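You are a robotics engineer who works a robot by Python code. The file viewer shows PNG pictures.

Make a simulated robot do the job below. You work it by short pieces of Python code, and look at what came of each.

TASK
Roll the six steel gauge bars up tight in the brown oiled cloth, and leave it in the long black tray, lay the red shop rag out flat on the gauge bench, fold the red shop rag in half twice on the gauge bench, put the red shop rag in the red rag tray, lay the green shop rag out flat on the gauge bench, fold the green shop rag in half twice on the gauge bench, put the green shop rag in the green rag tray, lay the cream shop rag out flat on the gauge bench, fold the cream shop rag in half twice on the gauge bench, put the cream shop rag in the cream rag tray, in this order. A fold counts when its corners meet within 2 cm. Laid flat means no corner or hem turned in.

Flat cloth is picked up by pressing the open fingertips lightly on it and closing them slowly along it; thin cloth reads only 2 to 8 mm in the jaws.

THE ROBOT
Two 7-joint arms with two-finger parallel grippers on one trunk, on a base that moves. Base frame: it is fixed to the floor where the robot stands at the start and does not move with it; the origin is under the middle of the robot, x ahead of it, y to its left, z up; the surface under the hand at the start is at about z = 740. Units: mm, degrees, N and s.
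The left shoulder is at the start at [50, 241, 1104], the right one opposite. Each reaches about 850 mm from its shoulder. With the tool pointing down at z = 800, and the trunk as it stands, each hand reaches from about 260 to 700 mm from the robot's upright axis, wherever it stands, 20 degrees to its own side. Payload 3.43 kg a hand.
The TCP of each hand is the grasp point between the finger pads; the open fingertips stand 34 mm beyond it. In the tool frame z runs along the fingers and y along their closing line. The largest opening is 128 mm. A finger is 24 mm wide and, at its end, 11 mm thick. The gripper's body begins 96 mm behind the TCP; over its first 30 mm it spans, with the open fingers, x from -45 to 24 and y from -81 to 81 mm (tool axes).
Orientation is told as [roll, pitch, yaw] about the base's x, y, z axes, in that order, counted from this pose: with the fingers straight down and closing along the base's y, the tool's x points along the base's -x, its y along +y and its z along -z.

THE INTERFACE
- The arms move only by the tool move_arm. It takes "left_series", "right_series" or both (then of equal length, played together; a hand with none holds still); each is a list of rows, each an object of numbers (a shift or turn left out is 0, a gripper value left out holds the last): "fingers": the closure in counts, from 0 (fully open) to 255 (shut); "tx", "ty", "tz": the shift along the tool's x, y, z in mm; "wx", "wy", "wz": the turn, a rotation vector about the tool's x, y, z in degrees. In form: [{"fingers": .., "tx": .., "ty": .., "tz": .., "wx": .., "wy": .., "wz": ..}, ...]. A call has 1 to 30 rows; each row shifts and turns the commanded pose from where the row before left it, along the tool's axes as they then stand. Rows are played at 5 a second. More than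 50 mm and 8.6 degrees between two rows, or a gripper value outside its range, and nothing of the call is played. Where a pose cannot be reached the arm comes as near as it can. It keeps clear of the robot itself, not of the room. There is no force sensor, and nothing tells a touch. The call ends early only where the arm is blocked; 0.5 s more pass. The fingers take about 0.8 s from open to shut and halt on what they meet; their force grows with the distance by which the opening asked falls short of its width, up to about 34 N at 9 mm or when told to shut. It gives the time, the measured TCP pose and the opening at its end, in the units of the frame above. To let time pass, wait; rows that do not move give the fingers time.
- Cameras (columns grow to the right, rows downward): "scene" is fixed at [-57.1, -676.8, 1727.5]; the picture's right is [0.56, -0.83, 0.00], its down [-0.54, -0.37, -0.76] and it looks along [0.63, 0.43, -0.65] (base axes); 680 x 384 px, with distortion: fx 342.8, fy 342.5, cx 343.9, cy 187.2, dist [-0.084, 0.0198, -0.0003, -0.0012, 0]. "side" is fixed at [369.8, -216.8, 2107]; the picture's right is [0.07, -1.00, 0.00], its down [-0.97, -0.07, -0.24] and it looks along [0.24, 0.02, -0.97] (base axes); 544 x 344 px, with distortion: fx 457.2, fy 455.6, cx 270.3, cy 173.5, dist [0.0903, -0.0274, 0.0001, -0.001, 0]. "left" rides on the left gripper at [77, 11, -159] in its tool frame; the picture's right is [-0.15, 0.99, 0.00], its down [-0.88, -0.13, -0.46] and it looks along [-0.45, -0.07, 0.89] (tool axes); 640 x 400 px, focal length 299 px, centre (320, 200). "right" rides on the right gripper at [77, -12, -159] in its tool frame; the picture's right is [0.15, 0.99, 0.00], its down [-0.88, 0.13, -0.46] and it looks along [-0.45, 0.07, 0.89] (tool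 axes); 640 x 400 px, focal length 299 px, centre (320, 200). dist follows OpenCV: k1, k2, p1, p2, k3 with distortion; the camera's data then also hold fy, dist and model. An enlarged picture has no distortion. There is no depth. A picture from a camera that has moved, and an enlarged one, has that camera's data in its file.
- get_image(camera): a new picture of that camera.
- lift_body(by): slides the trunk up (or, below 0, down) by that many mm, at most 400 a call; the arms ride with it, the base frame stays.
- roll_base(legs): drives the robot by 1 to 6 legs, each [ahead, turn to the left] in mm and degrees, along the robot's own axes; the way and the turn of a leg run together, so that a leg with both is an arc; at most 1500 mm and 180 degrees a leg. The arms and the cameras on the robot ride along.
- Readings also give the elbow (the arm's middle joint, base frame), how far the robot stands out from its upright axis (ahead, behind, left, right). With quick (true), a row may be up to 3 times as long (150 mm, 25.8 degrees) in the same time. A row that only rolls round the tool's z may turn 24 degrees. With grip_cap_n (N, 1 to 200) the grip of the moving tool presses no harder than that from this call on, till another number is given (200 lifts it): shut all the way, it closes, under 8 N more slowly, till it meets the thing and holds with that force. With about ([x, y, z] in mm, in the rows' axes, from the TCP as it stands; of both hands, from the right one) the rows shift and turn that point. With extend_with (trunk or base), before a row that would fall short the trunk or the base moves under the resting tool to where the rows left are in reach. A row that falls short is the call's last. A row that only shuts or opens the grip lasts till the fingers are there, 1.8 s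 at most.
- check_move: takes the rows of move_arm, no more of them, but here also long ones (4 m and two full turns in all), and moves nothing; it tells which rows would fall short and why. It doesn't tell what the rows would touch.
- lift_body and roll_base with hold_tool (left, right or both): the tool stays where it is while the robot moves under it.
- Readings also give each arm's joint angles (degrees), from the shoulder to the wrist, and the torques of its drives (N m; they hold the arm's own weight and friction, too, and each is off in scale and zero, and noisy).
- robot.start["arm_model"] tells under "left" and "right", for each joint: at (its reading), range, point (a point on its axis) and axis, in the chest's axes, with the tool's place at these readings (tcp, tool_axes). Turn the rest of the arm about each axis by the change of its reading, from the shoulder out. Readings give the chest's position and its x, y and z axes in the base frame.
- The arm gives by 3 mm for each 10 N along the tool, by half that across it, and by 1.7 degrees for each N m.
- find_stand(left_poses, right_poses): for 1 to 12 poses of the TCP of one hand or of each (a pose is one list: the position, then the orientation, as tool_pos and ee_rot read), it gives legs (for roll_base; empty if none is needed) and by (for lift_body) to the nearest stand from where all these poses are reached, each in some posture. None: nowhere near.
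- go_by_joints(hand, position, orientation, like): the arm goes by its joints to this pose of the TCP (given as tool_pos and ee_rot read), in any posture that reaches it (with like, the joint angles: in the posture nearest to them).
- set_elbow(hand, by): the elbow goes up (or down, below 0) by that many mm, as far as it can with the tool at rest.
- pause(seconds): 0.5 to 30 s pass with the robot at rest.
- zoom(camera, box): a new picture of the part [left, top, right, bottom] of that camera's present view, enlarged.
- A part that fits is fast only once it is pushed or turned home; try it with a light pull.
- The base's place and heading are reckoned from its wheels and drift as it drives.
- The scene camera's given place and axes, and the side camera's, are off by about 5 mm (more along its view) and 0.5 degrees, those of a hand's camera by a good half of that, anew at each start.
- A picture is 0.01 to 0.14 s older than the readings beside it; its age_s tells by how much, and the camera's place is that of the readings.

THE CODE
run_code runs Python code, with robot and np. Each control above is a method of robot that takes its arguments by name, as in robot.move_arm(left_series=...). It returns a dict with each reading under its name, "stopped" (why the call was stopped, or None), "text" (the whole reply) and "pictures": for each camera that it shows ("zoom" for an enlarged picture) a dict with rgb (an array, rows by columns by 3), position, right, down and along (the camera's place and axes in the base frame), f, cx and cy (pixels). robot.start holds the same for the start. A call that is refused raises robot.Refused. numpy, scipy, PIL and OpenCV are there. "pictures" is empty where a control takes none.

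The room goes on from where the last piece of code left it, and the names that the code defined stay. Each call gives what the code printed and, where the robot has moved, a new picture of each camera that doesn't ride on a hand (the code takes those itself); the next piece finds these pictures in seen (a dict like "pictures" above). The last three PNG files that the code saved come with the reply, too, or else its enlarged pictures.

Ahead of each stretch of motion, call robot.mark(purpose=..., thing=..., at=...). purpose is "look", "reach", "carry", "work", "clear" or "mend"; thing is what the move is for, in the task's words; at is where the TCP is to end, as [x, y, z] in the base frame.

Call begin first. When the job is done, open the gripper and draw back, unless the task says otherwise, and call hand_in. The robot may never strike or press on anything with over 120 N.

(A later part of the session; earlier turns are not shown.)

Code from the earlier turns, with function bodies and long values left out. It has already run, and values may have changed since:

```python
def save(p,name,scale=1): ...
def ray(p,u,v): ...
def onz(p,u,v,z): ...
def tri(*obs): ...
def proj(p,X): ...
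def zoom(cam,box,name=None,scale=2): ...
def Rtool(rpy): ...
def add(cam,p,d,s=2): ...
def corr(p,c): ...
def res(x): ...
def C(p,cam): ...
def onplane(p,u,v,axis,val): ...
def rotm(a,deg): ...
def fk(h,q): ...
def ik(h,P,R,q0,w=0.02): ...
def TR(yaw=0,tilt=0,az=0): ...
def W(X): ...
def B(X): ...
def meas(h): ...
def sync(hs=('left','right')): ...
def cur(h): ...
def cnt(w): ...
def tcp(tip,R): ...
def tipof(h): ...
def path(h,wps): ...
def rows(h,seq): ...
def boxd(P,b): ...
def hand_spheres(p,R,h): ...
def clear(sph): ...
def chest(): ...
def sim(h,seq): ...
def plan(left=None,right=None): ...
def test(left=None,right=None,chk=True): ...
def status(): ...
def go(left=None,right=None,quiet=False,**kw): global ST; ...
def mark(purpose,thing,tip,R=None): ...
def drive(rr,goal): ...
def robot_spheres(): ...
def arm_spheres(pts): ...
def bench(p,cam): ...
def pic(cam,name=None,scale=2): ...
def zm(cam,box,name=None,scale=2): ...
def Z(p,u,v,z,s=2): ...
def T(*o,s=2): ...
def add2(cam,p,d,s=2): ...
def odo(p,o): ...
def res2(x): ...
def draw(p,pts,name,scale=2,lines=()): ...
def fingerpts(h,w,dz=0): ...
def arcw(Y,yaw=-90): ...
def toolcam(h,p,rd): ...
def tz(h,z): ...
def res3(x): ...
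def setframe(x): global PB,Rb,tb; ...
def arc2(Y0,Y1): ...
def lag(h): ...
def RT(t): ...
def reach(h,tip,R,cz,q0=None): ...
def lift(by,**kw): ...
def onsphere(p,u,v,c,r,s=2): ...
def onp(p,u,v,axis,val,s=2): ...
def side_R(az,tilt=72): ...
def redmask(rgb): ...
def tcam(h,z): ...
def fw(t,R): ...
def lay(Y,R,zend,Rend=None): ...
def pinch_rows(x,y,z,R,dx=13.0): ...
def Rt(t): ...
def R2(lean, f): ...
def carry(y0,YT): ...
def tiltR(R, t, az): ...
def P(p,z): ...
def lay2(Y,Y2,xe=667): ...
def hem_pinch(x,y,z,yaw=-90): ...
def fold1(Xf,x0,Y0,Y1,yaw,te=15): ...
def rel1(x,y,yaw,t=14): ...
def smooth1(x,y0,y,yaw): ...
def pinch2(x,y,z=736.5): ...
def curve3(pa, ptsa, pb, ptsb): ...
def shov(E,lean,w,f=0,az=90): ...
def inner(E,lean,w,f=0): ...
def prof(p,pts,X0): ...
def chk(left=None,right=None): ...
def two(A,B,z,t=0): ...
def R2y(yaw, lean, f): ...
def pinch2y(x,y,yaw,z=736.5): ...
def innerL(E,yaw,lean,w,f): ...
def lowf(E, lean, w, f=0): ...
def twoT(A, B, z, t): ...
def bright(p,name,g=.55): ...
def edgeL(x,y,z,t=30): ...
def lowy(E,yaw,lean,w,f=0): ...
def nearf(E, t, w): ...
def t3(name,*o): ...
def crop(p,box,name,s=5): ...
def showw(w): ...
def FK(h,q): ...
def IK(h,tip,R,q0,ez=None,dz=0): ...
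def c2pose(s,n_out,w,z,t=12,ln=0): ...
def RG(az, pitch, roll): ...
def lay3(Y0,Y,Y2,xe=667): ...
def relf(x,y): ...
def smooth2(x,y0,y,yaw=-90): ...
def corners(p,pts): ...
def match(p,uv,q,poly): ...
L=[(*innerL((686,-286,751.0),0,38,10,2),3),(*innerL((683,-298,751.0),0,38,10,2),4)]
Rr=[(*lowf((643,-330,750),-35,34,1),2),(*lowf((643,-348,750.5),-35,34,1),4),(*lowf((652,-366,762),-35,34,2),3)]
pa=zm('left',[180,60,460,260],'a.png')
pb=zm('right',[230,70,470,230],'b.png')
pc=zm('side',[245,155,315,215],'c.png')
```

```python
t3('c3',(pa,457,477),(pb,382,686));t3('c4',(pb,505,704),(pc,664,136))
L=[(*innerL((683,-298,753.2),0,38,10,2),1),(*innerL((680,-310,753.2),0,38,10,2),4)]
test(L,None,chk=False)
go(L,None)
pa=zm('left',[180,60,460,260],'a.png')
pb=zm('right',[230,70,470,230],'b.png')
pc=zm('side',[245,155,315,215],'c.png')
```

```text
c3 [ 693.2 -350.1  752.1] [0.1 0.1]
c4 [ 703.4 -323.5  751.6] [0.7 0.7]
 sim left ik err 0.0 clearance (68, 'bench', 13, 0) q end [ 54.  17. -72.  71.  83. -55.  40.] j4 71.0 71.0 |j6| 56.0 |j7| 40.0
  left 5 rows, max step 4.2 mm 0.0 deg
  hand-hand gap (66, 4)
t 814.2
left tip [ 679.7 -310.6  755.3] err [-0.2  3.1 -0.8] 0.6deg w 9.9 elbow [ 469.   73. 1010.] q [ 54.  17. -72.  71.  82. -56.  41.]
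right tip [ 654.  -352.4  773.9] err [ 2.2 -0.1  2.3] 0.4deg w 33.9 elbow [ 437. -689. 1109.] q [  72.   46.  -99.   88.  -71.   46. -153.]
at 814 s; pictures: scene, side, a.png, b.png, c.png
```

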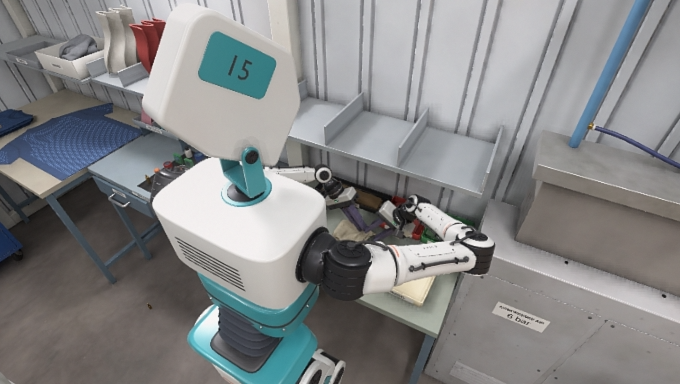

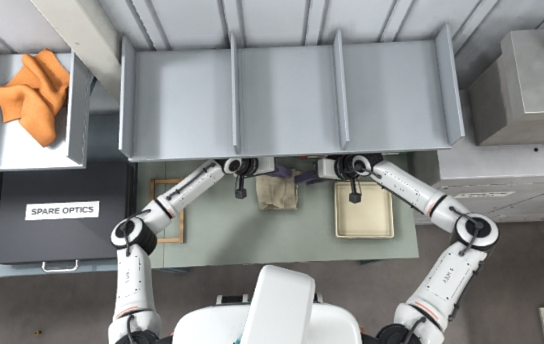

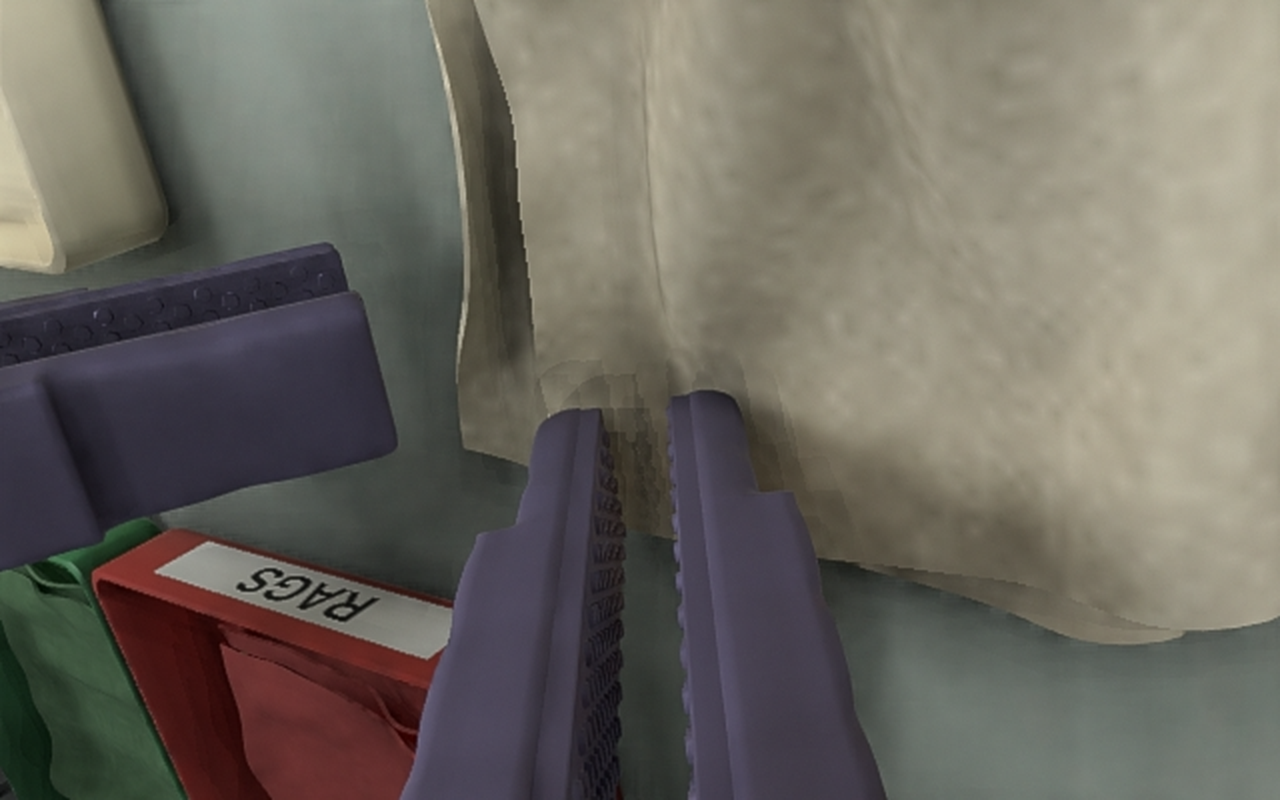

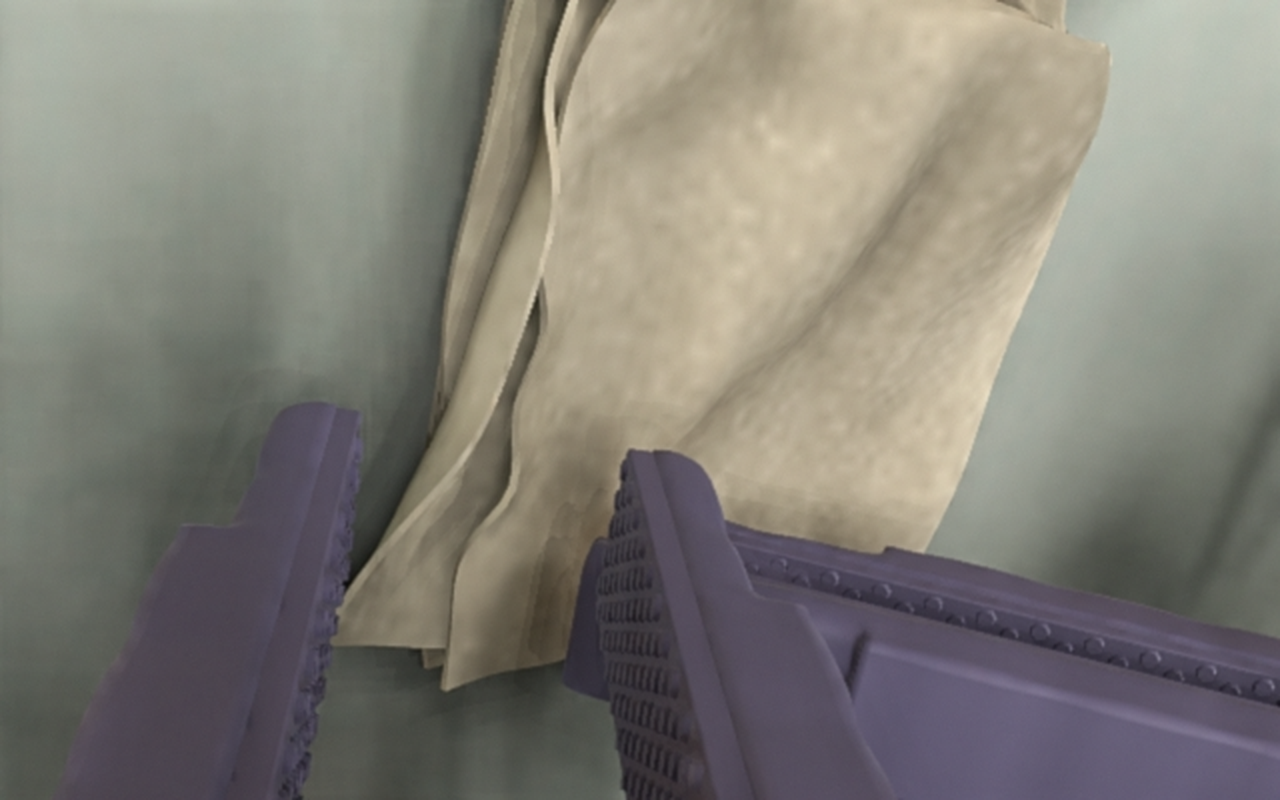

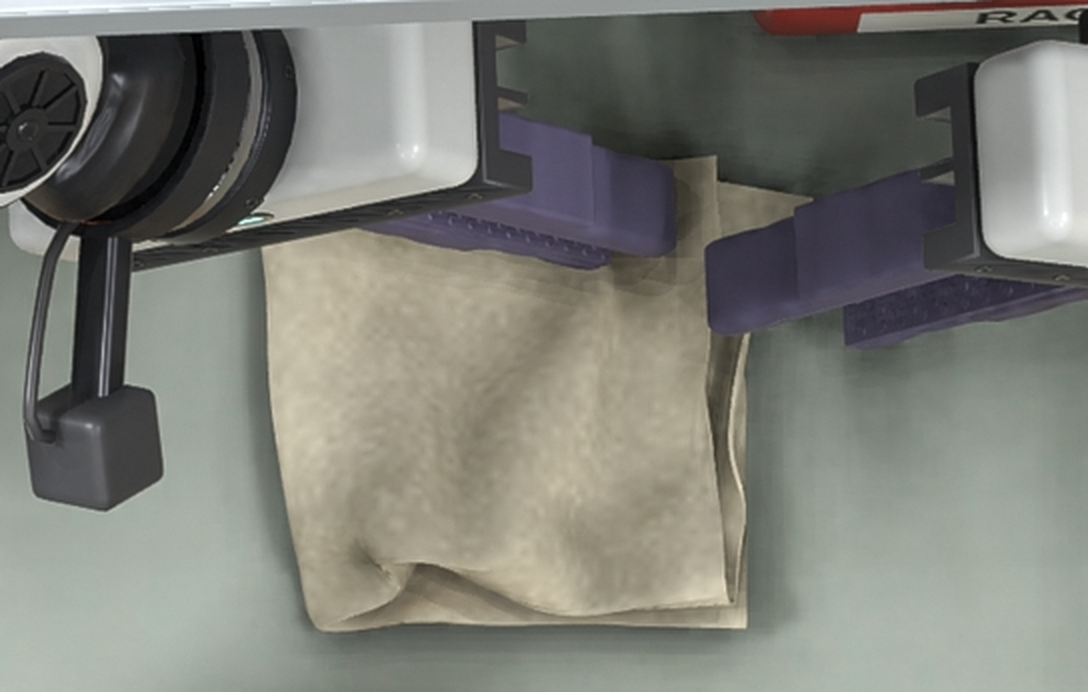

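```python
L=[(*innerL((680,-310,766),0,36,10,2),2),(*innerL((704,-270,768),0,30,14,1),3,14),(*innerL((716,-258,757),0,28,14,0),2),(None,None,2)]
Rr=[(None,None,2),(*lowf((668,-345,772),-34,14,2),3,14),(*lowf((680,-313,763),-33,10,2),2,10),(*lowf((680,-312,753.5),-33,10,2),2)]
test(L,Rr)
mark('mend','cream shop rag',*innerL((716,-258,757),0,28,14,0))
go(L,Rr)
pa=zm('left',[250,110,440,230],'a.png')
pb=zm('right',[200,110,440,270],'b.png')
pc=zm('side',[245,155,315,215],'c.png')
```

```text
sim left ik err 0.0 clearance (43, 'shelf', 25, 5) q end [ 61.  14. -73.  61.  83. -65.  39.] j4 61.0 73.0 |j6| 65.0 |j7| 44.0
 sim right ik err 0.0 clearance (35, 'shelf', 26, 5) q end [  72.   35.  -99.   79.  -72.   46. -150.] j4 79.0 88.0 |j6| 47.0 |j7| 154.0
  left 9 rows, max step 18.7 mm 2.0 deg
  right 9 rows, max step 18.9 mm 0.5 deg
  hand-hand gap (37, 7)
   every row is in reach
t 816.5
left tip [ 716.2 -260.8  759.1] err [ 0.3  3.3 -1.2] 0.3deg w 13.9 elbow [ 488.   58. 1043.] q [ 61.  15. -72.  61.  82. -66.  38.]
right tip [ 681.3 -308.4  757.5] err [ 1.4 -0.5  1.3] 0.2deg w 9.7 elbow [ 468. -642. 1097.] q [  73.   34. -100.   78.  -71.   46. -151.]
at 817 s; pictures: scene, side, a.png, b.png, c.png
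```

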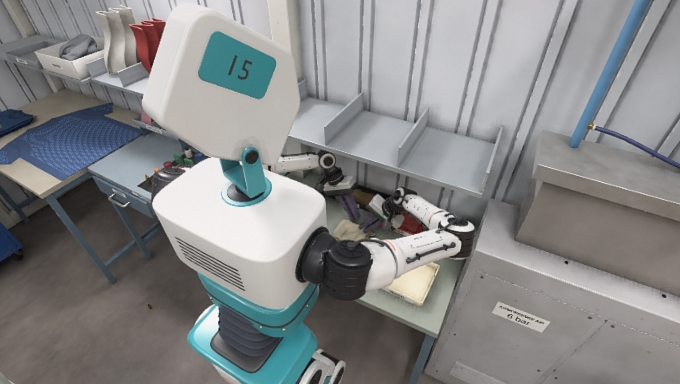

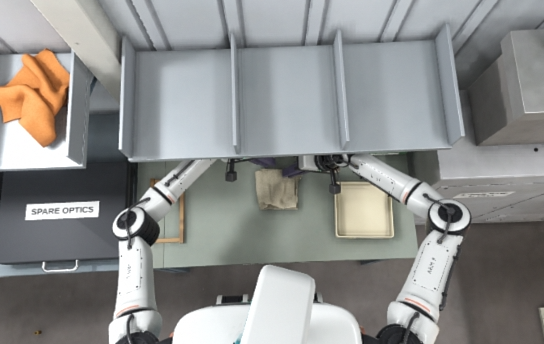

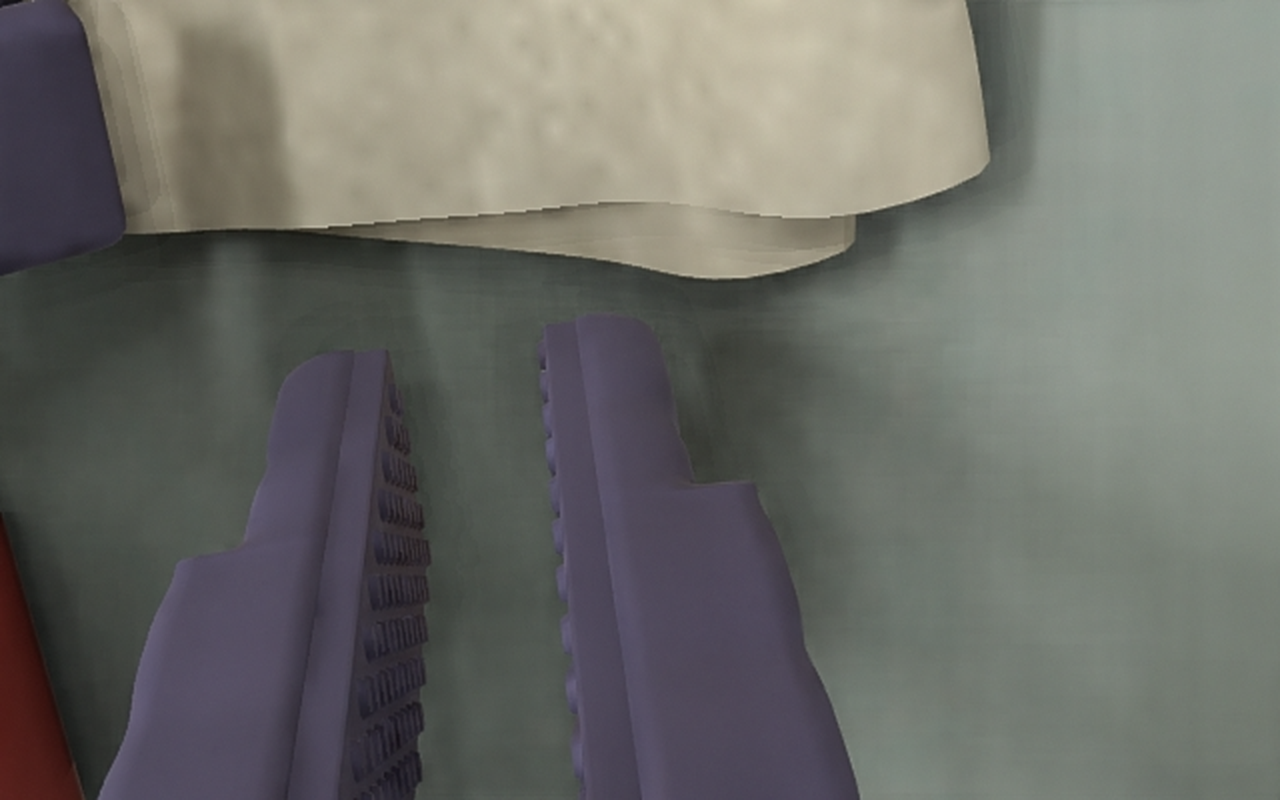

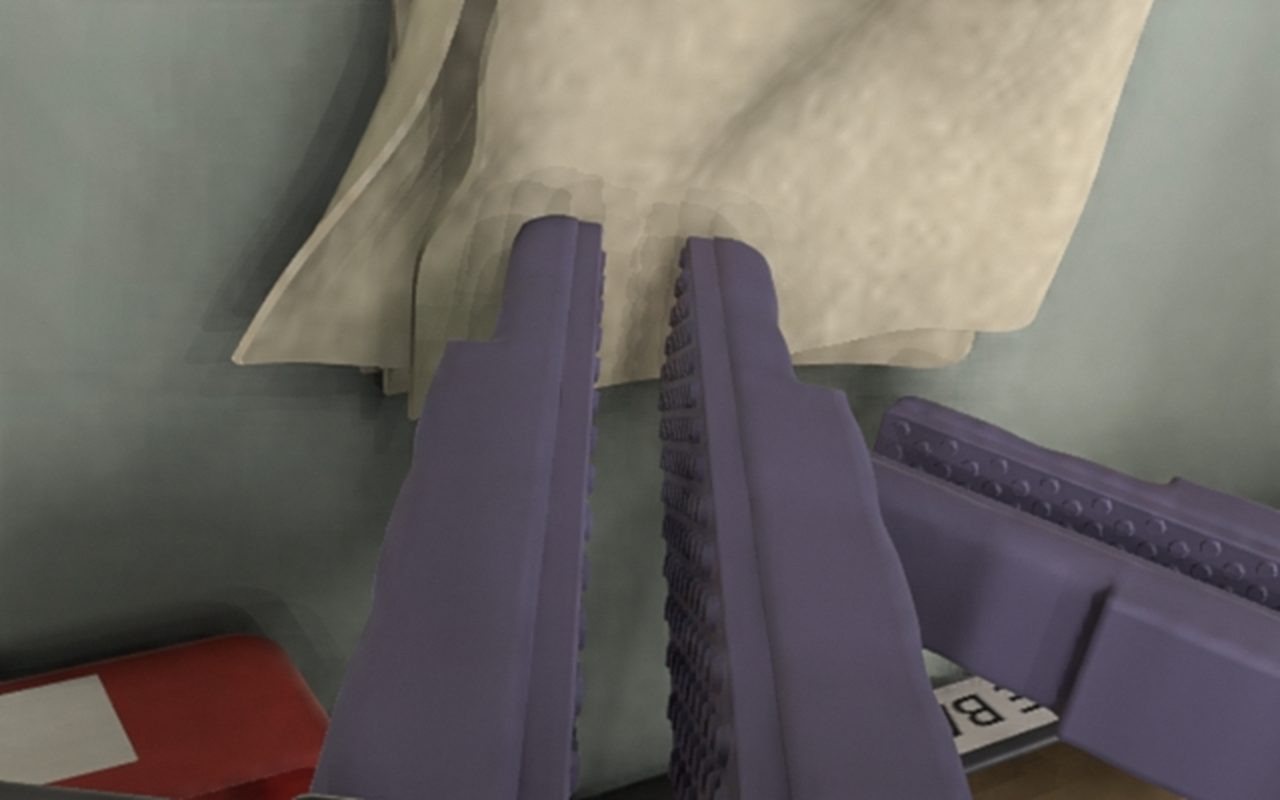

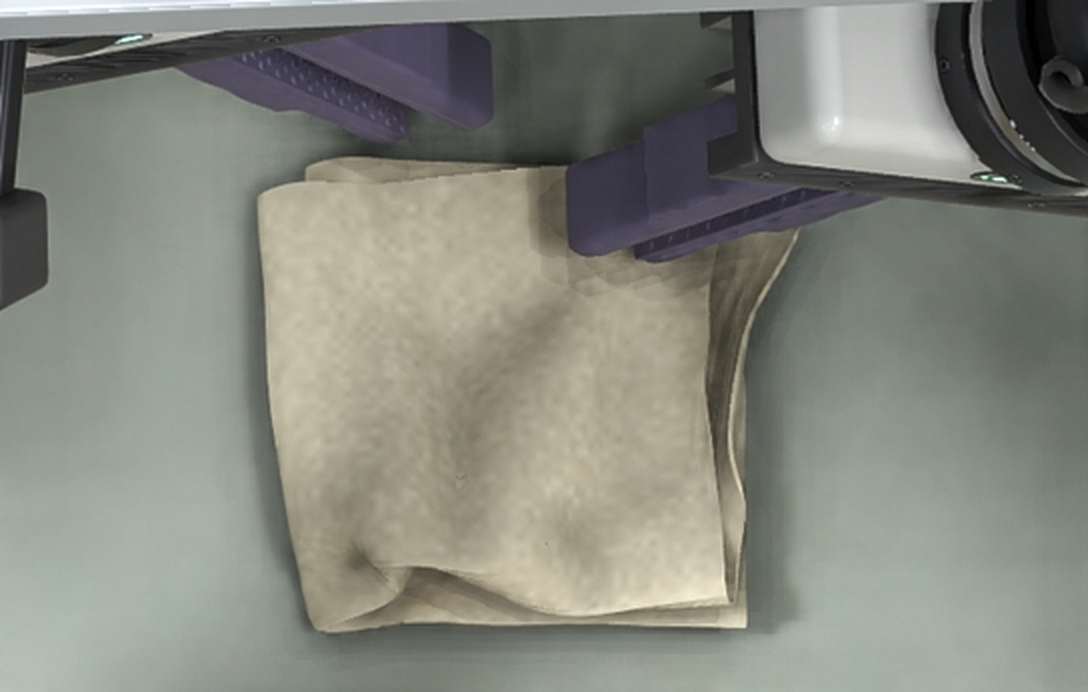

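```python
for n,u,v,z in (('L4',450,218,751),('L3',450,245,748),('L4',540,209,752),('L3',540,252,749),('L4',630,202,754),('L3',630,265,751),('L4',720,210,756),('L3',720,279,753),('apex',855,240,748),('outer',990,160,750),('finger',620,315,752)):
    print(n,Z(pa,u,v,z).round(1))
for u,v,z in ((490,162,748),(490,171,751),(410,160,750),(410,180,753),(345,156,753),(345,182,756),(305,172,748),(258,200,750)): print(Z(pc,u,v,z).round(1))
corners(pb,dict(c3=(233,361,750),c4=(410,418,749),c2=(384,393,744),c1=(362,371,742)))
```

```text
L4 [ 693.4 -265.7  751. ]
L3 [ 697.3 -268.   748. ]
L4 [ 692.1 -254.6  752. ]
L3 [ 697.6 -256.9  749. ]
L4 [ 690.8 -243.7  754. ]
L3 [ 698.2 -246.   751. ]
L4 [ 691.  -233.6  756. ]
L3 [ 698.8 -235.6  753. ]
apex [ 696.6 -223.7  748. ]
outer [ 688.4 -210.   750. ]
finger [ 703.1 -247.3  752. ]
[ 699.5 -276.7  748. ]
[ 696.2 -276.6  751. ]
[ 700.4 -255.1  750. ]
[ 694.  -254.9  753. ]
[ 701.4 -237.7  753. ]
[ 693.4 -237.5  756. ]
[ 698.6 -226.7  748. ]
[ 690.8 -213.8  750. ]
c3 [ 685.6 -364.1  750. ] c4 [ 697.8 -338.9  749. ] c2 [ 696.3 -340.6  744. ] c1 [ 693.6 -343.1  742. ]
at 817 s; pictures: none, as the robot has not moved
```

```python
L=[(*innerL((705.3,-262,757),0,28,14,3),2),(*innerL((705.3,-262,746.2),0,28,14,3),3),(*innerL((705.3,-251,746.2),0,28,14,3),5)]
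go(L,None)
pa=zm('left',[250,110,440,230],'a.png')
pb=zm('right',[200,110,440,270],'b.png')
pc=zm('side',[245,155,315,215],'c.png')
corners(pb,dict(c3=(233,361,750)))
```

```text
t 818.9
left tip [ 705.7 -257.7  751.7] err [ 0.4 -0.4  2.2] 0.3deg w 13.4 elbow [ 478.   75. 1028.] q [ 58.  18. -73.  69.  79. -62.  42.]
right tip [ 681.  -308.5  758. ] err [ 1.1 -0.7  1.8] 0.2deg w 9.7 elbow [ 467. -645. 1099.] q [  73.   35. -100.   78.  -71.   46. -150.]
c3 [ 685.6 -363.9  750. ]
at 819 s; pictures: scene, side, a.png, b.png, c.png
```

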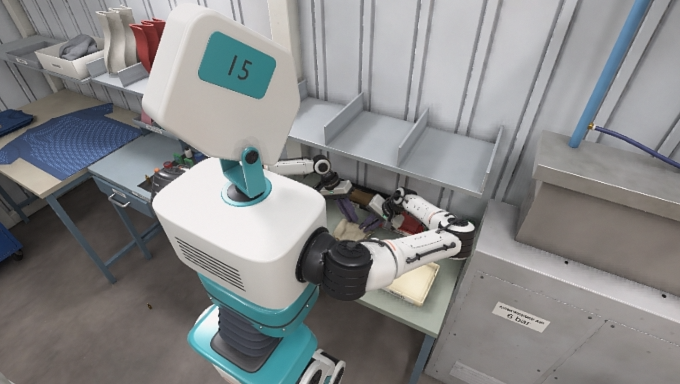

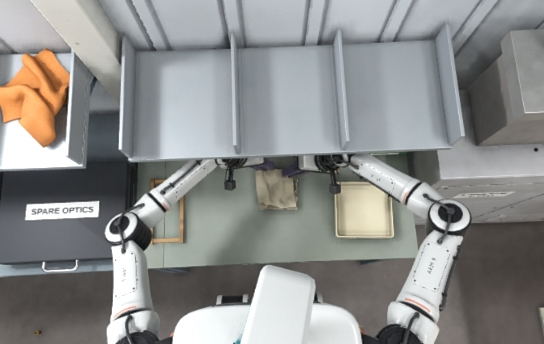

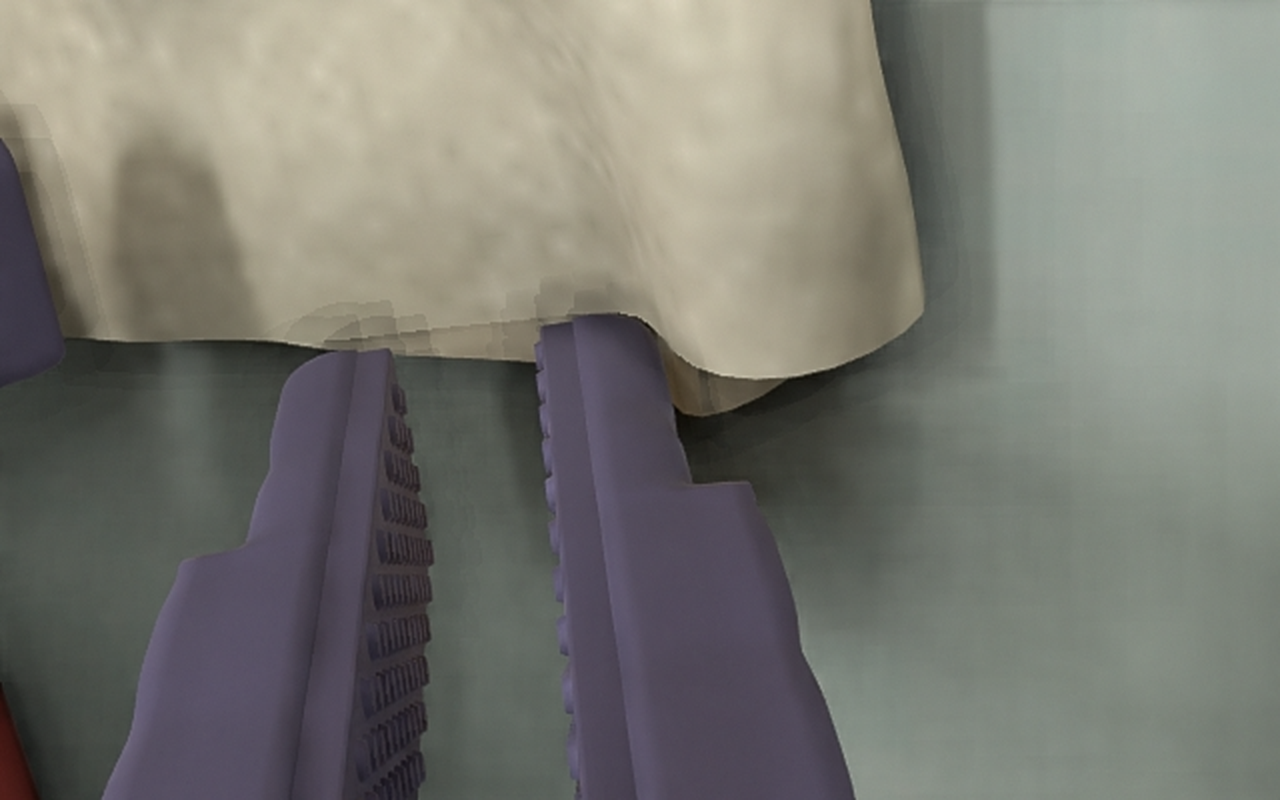

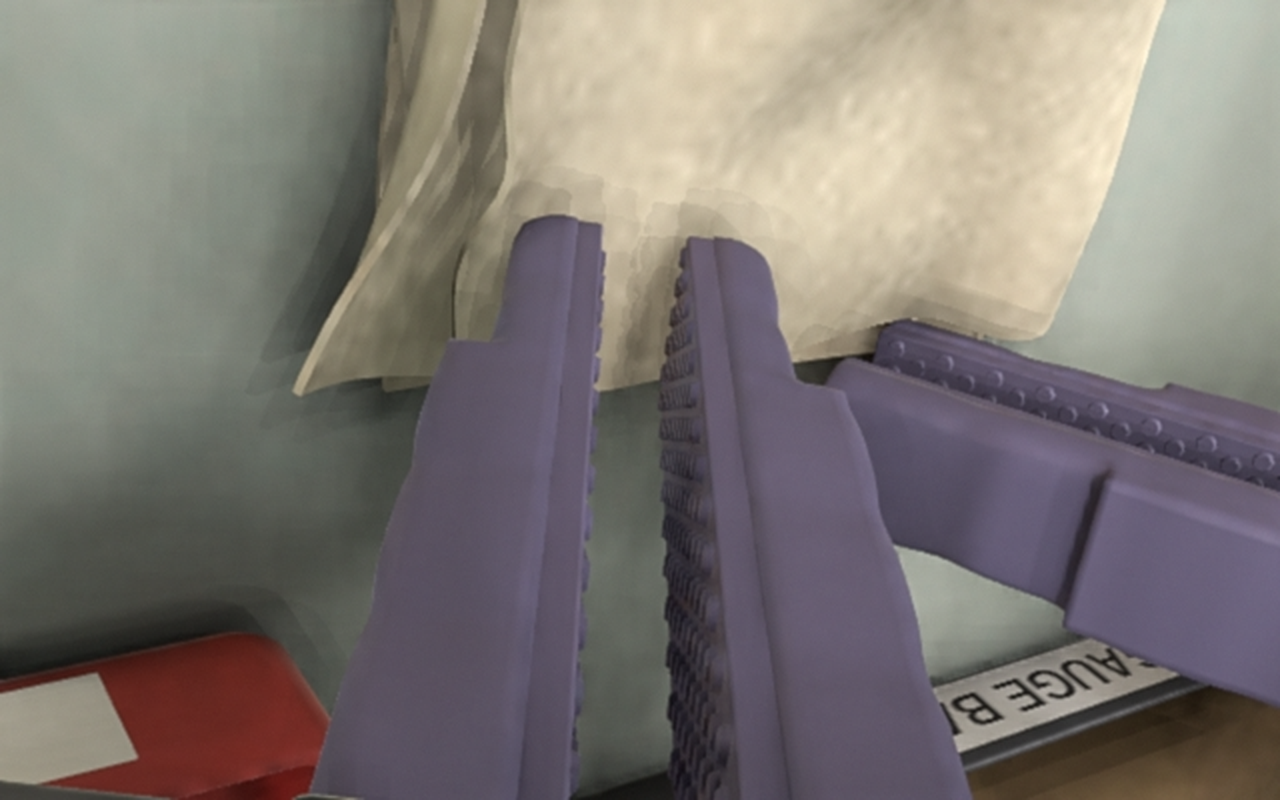

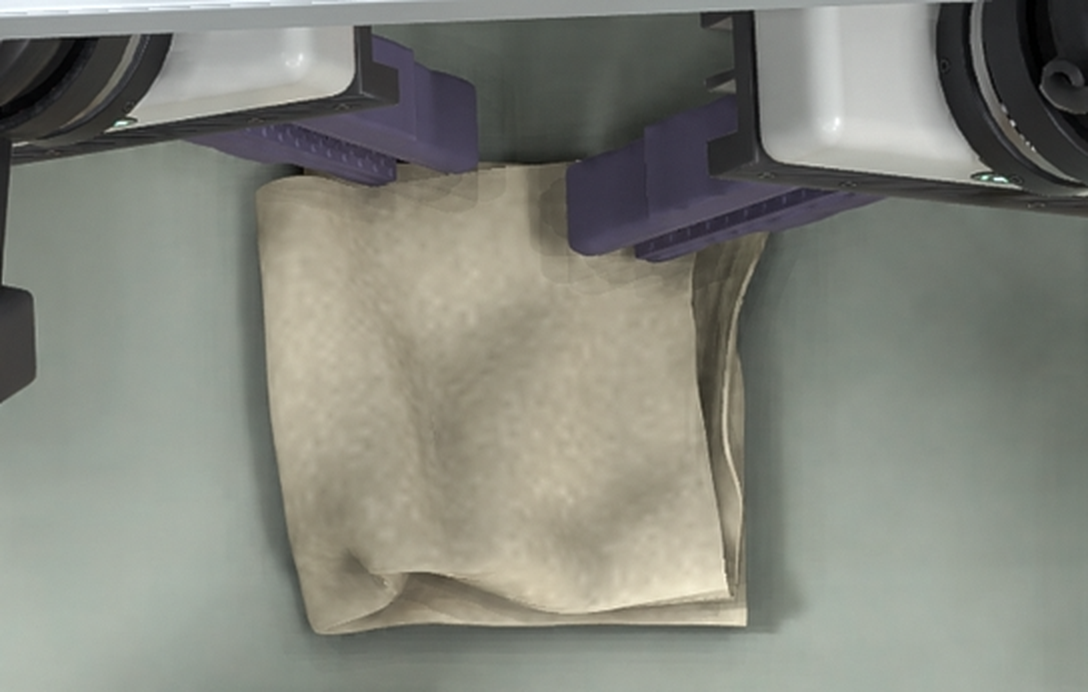

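```python
Rr=[(*lowf((680,-312,751.0),-33,10,2),1),(*lowf((679,-319,751.0),-33,10,2),4)]
L=[(None,None,1),(*innerL((706.3,-245,746.5),0,28,14,3),4)]
go(L,Rr)
pa=zm('left',[250,110,440,230],'a.png')
pb=zm('right',[200,110,440,270],'b.png')
pc=zm('side',[245,155,315,215],'c.png')
```

```text
t 820.1
left tip [ 706.5 -251.1  751.8] err [0.2 0.2 1.9] 0.4deg w 13.4 elbow [ 479.   83. 1029.] q [ 58.  19. -73.  69.  79. -62.  41.]
right tip [ 678.9 -316.1  754.5] err [-0.  -1.3  0.7] 0.1deg w 9.6 elbow [ 465. -646. 1099.] q [  72.   36. -100.   78.  -71.   46. -152.]
at 820 s; pictures: scene, side, a.png, b.png, c.png
```

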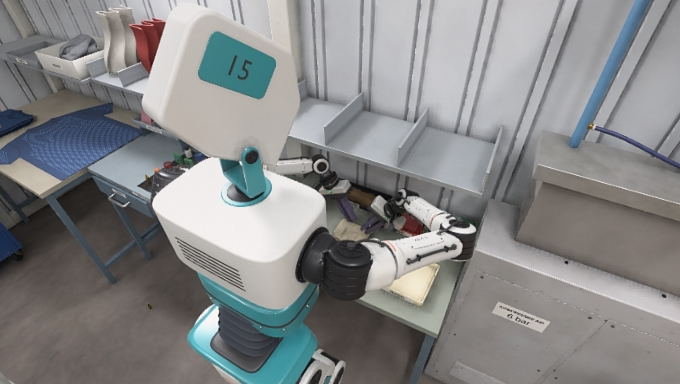

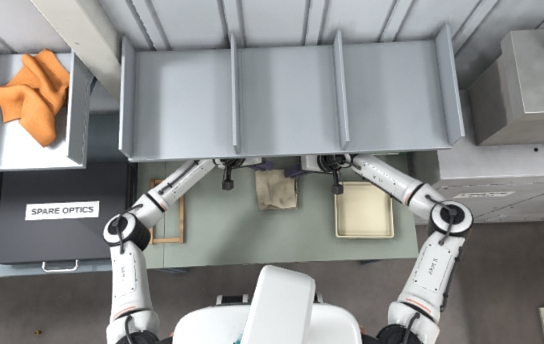

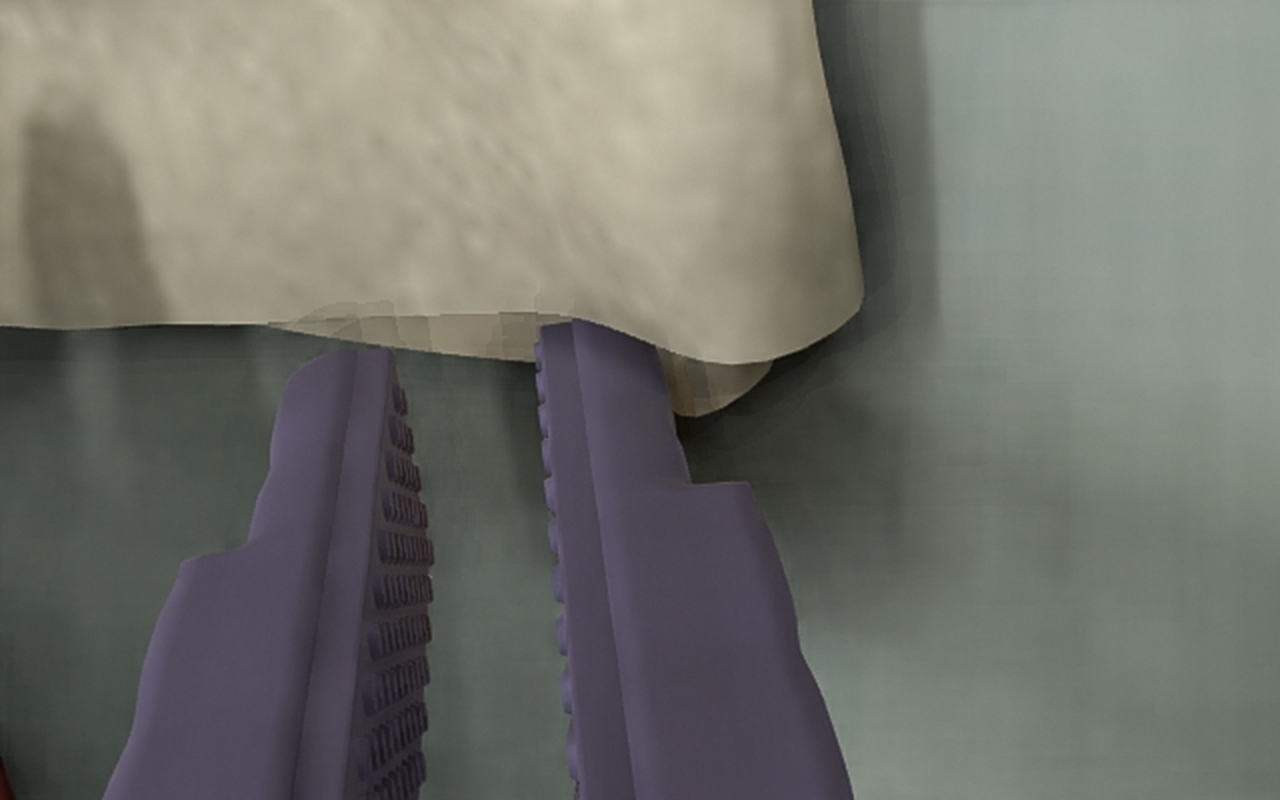

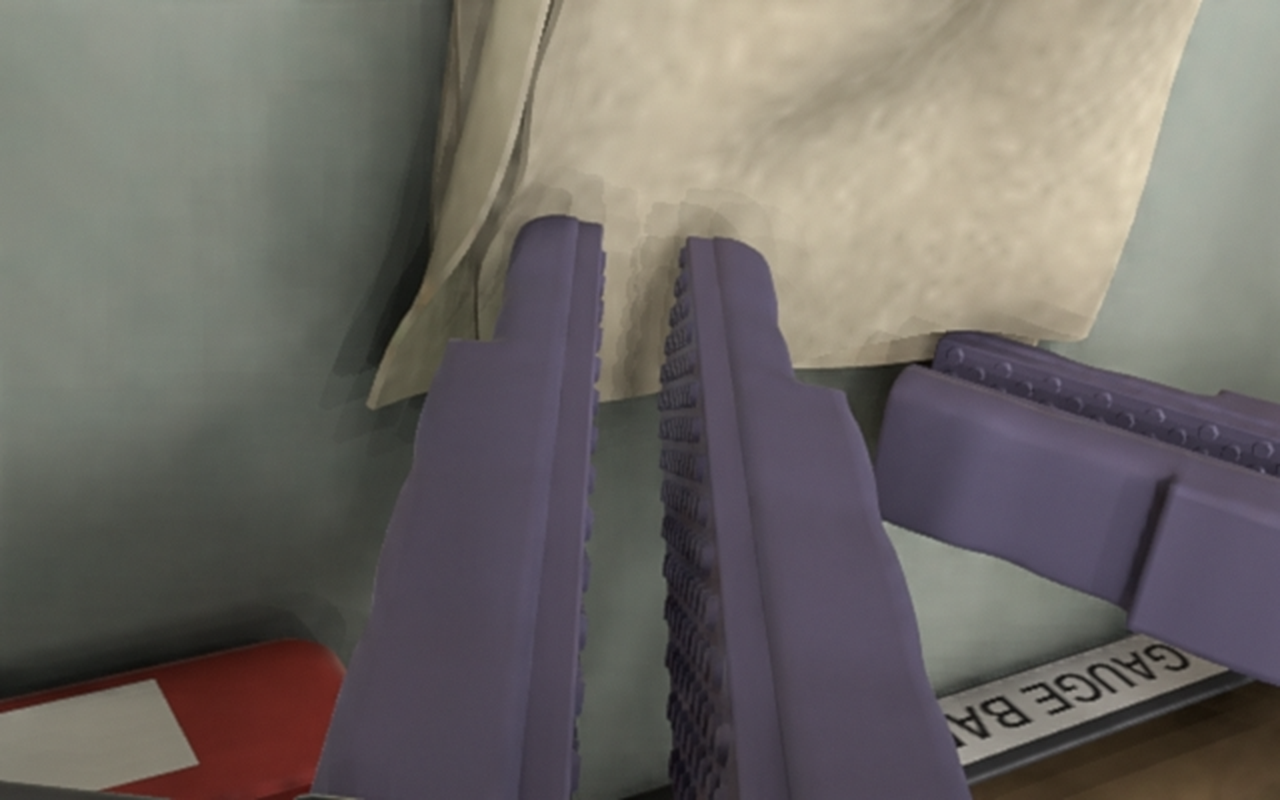

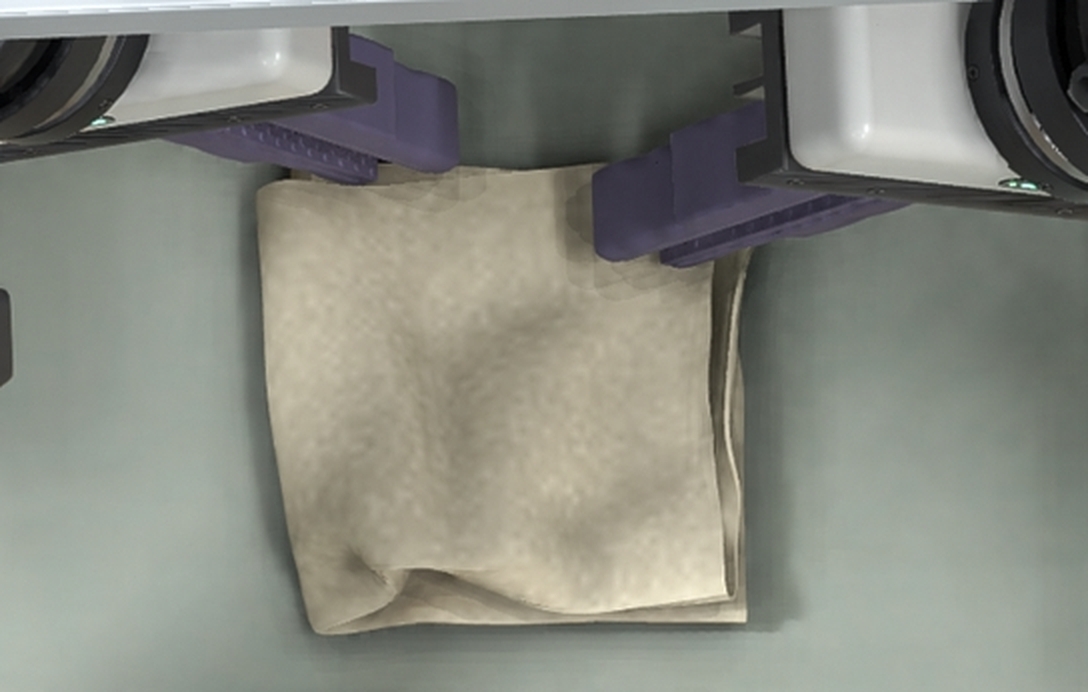

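```python
corners(pb,dict(c3=(368,406,751),h4=(478,330,747)))
L=[(*innerL((706.8,-235.5,746.5),0,28,14,3),4)]
Rr=[(*lowf((679,-320,751.0),-33,10,2),4)]
go(L,Rr)
pa=zm('left',[250,110,440,230],'a.png')
pb=zm('right',[200,110,440,270],'b.png')
pc=zm('side',[245,155,315,215],'c.png')
```

```text
c3 [ 691.  -351.7  751. ] h4 [ 684.  -334.7  747. ] 
t 821.1
left tip [ 705.9 -241.7  752. ] err [-0.8  0.   2.2] 0.3deg w 13.5 elbow [ 479.   93. 1033.] q [ 59.  21. -74.  70.  80. -62.  41.]
right tip [ 679.8 -316.4  755. ] err [ 0.9 -0.5  1.3] 0.3deg w 9.7 elbow [ 465. -646. 1099.] q [  72.   36. -100.   78.  -71.   46. -152.]
at 821 s; pictures: scene, side, a.png, b.png, c.png
```

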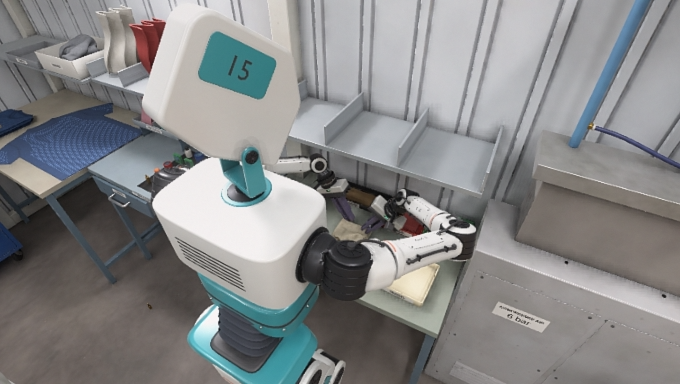

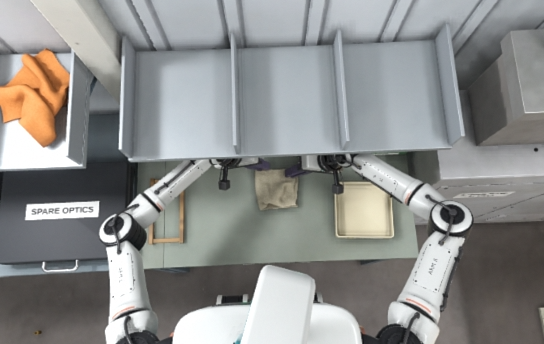

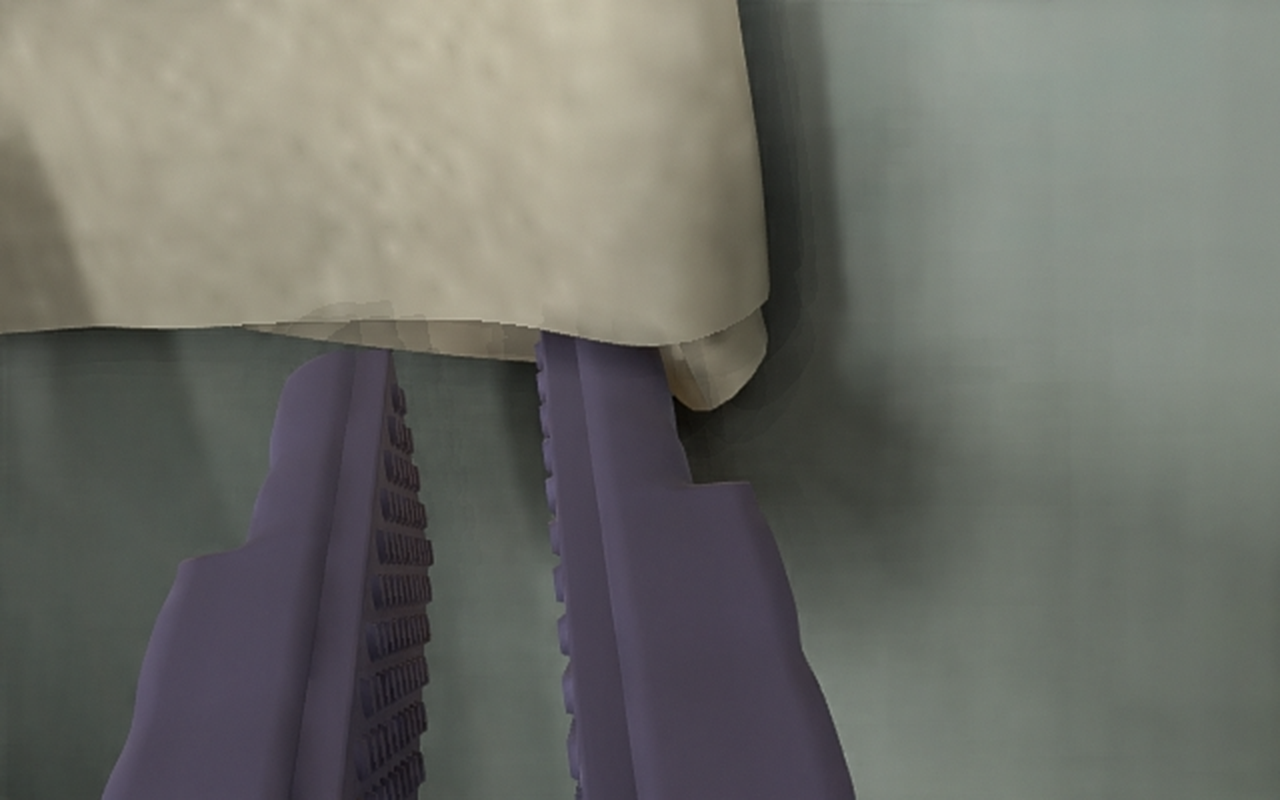

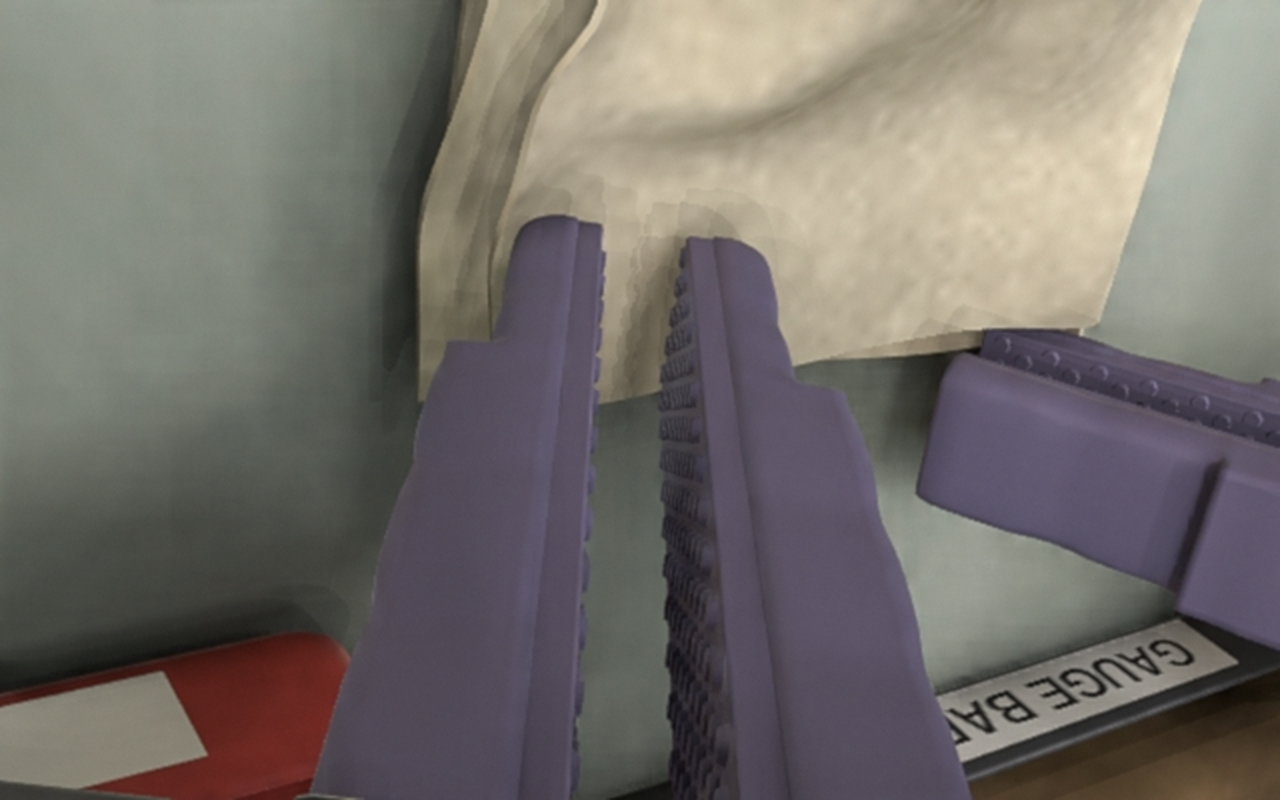

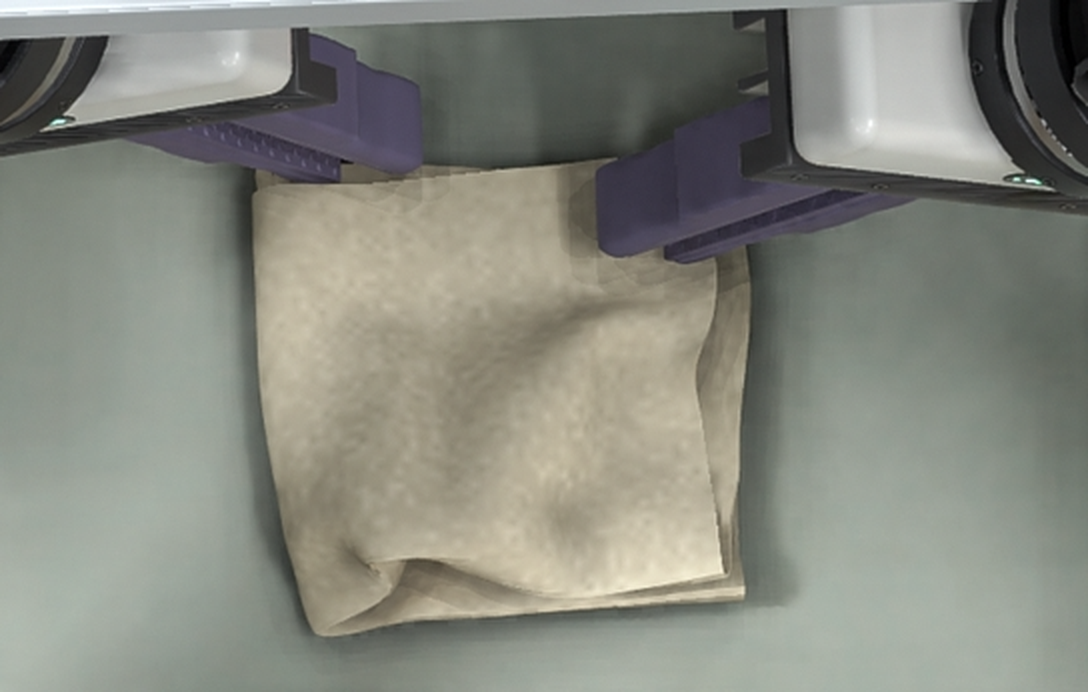

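```python
print(Z(pa,768,295,748).round(1),Z(pa,738,0,748).round(1),Z(pc,253,195,748).round(1),Z(pc,262,400,748).round(1),Z(pc,285,540,750).round(1))
Rr=[(*lowf((679,-320,748.5),-33,10,2),1),(None,None,11)]
L=[(None,None,1),(*innerL((708,-237,757),0,28,14,3),2),(*innerL((704,-234,768),0,26,14,2),1),(*innerL((680,-228,767),0,22,14,0),2),(*innerL((677,-228,743.5),0,22,14,0),4),(None,None,2)]
test(L,Rr)
mark('work','cream shop rag',*innerL((677,-228,743.5),0,22,14,0))
go(L,Rr)
pa=zm('left',[180,20,460,260],'a.png')
pb=zm('right',[200,110,440,270],'b.png')
pc=zm('side',[245,155,315,215],'c.png')
```

```text
[ 690.9 -210.3  748. ] [ 663.4 -210.1  748. ] [ 692.8 -212.5  748. ] [ 636.2 -213.3  748. ] [ 597.6 -218.3  750. ]
 sim left ik err 0.0 clearance (33, 'shelf', 26, 5) q end [ 60.  21. -78.  74.  78. -67.  49.] j4 69.0 76.0 |j6| 69.0 |j7| 50.0
 sim right ik err 0.0 clearance (47, 'shelf', 25, 0) q end [  72.   35. -100.   78.  -71.   46. -152.] j4 78.0 78.0 |j6| 46.0 |j7| 152.0
  left 12 rows, max step 12.7 mm 2.2 deg
  right 12 rows, max step 2.5 mm 0.0 deg
  hand-hand gap (58, 8)
   every row is in reach
t 823.6
left tip [ 676.5 -232.8  750.8] err [-0.6  1.7  4.7] 0.3deg w 13.5 elbow [ 485.   94. 1037.] q [ 60.  21. -77.  75.  77. -67.  49.]
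right tip [ 680.1 -315.4  753.7] err [1.3 0.4 2.4] 0.1deg w 9.7 elbow [ 470. -646. 1097.] q [  72.   35. -100.   78.  -71.   46. -152.]
at 824 s; pictures: scene, side, a.png, b.png, c.png
```

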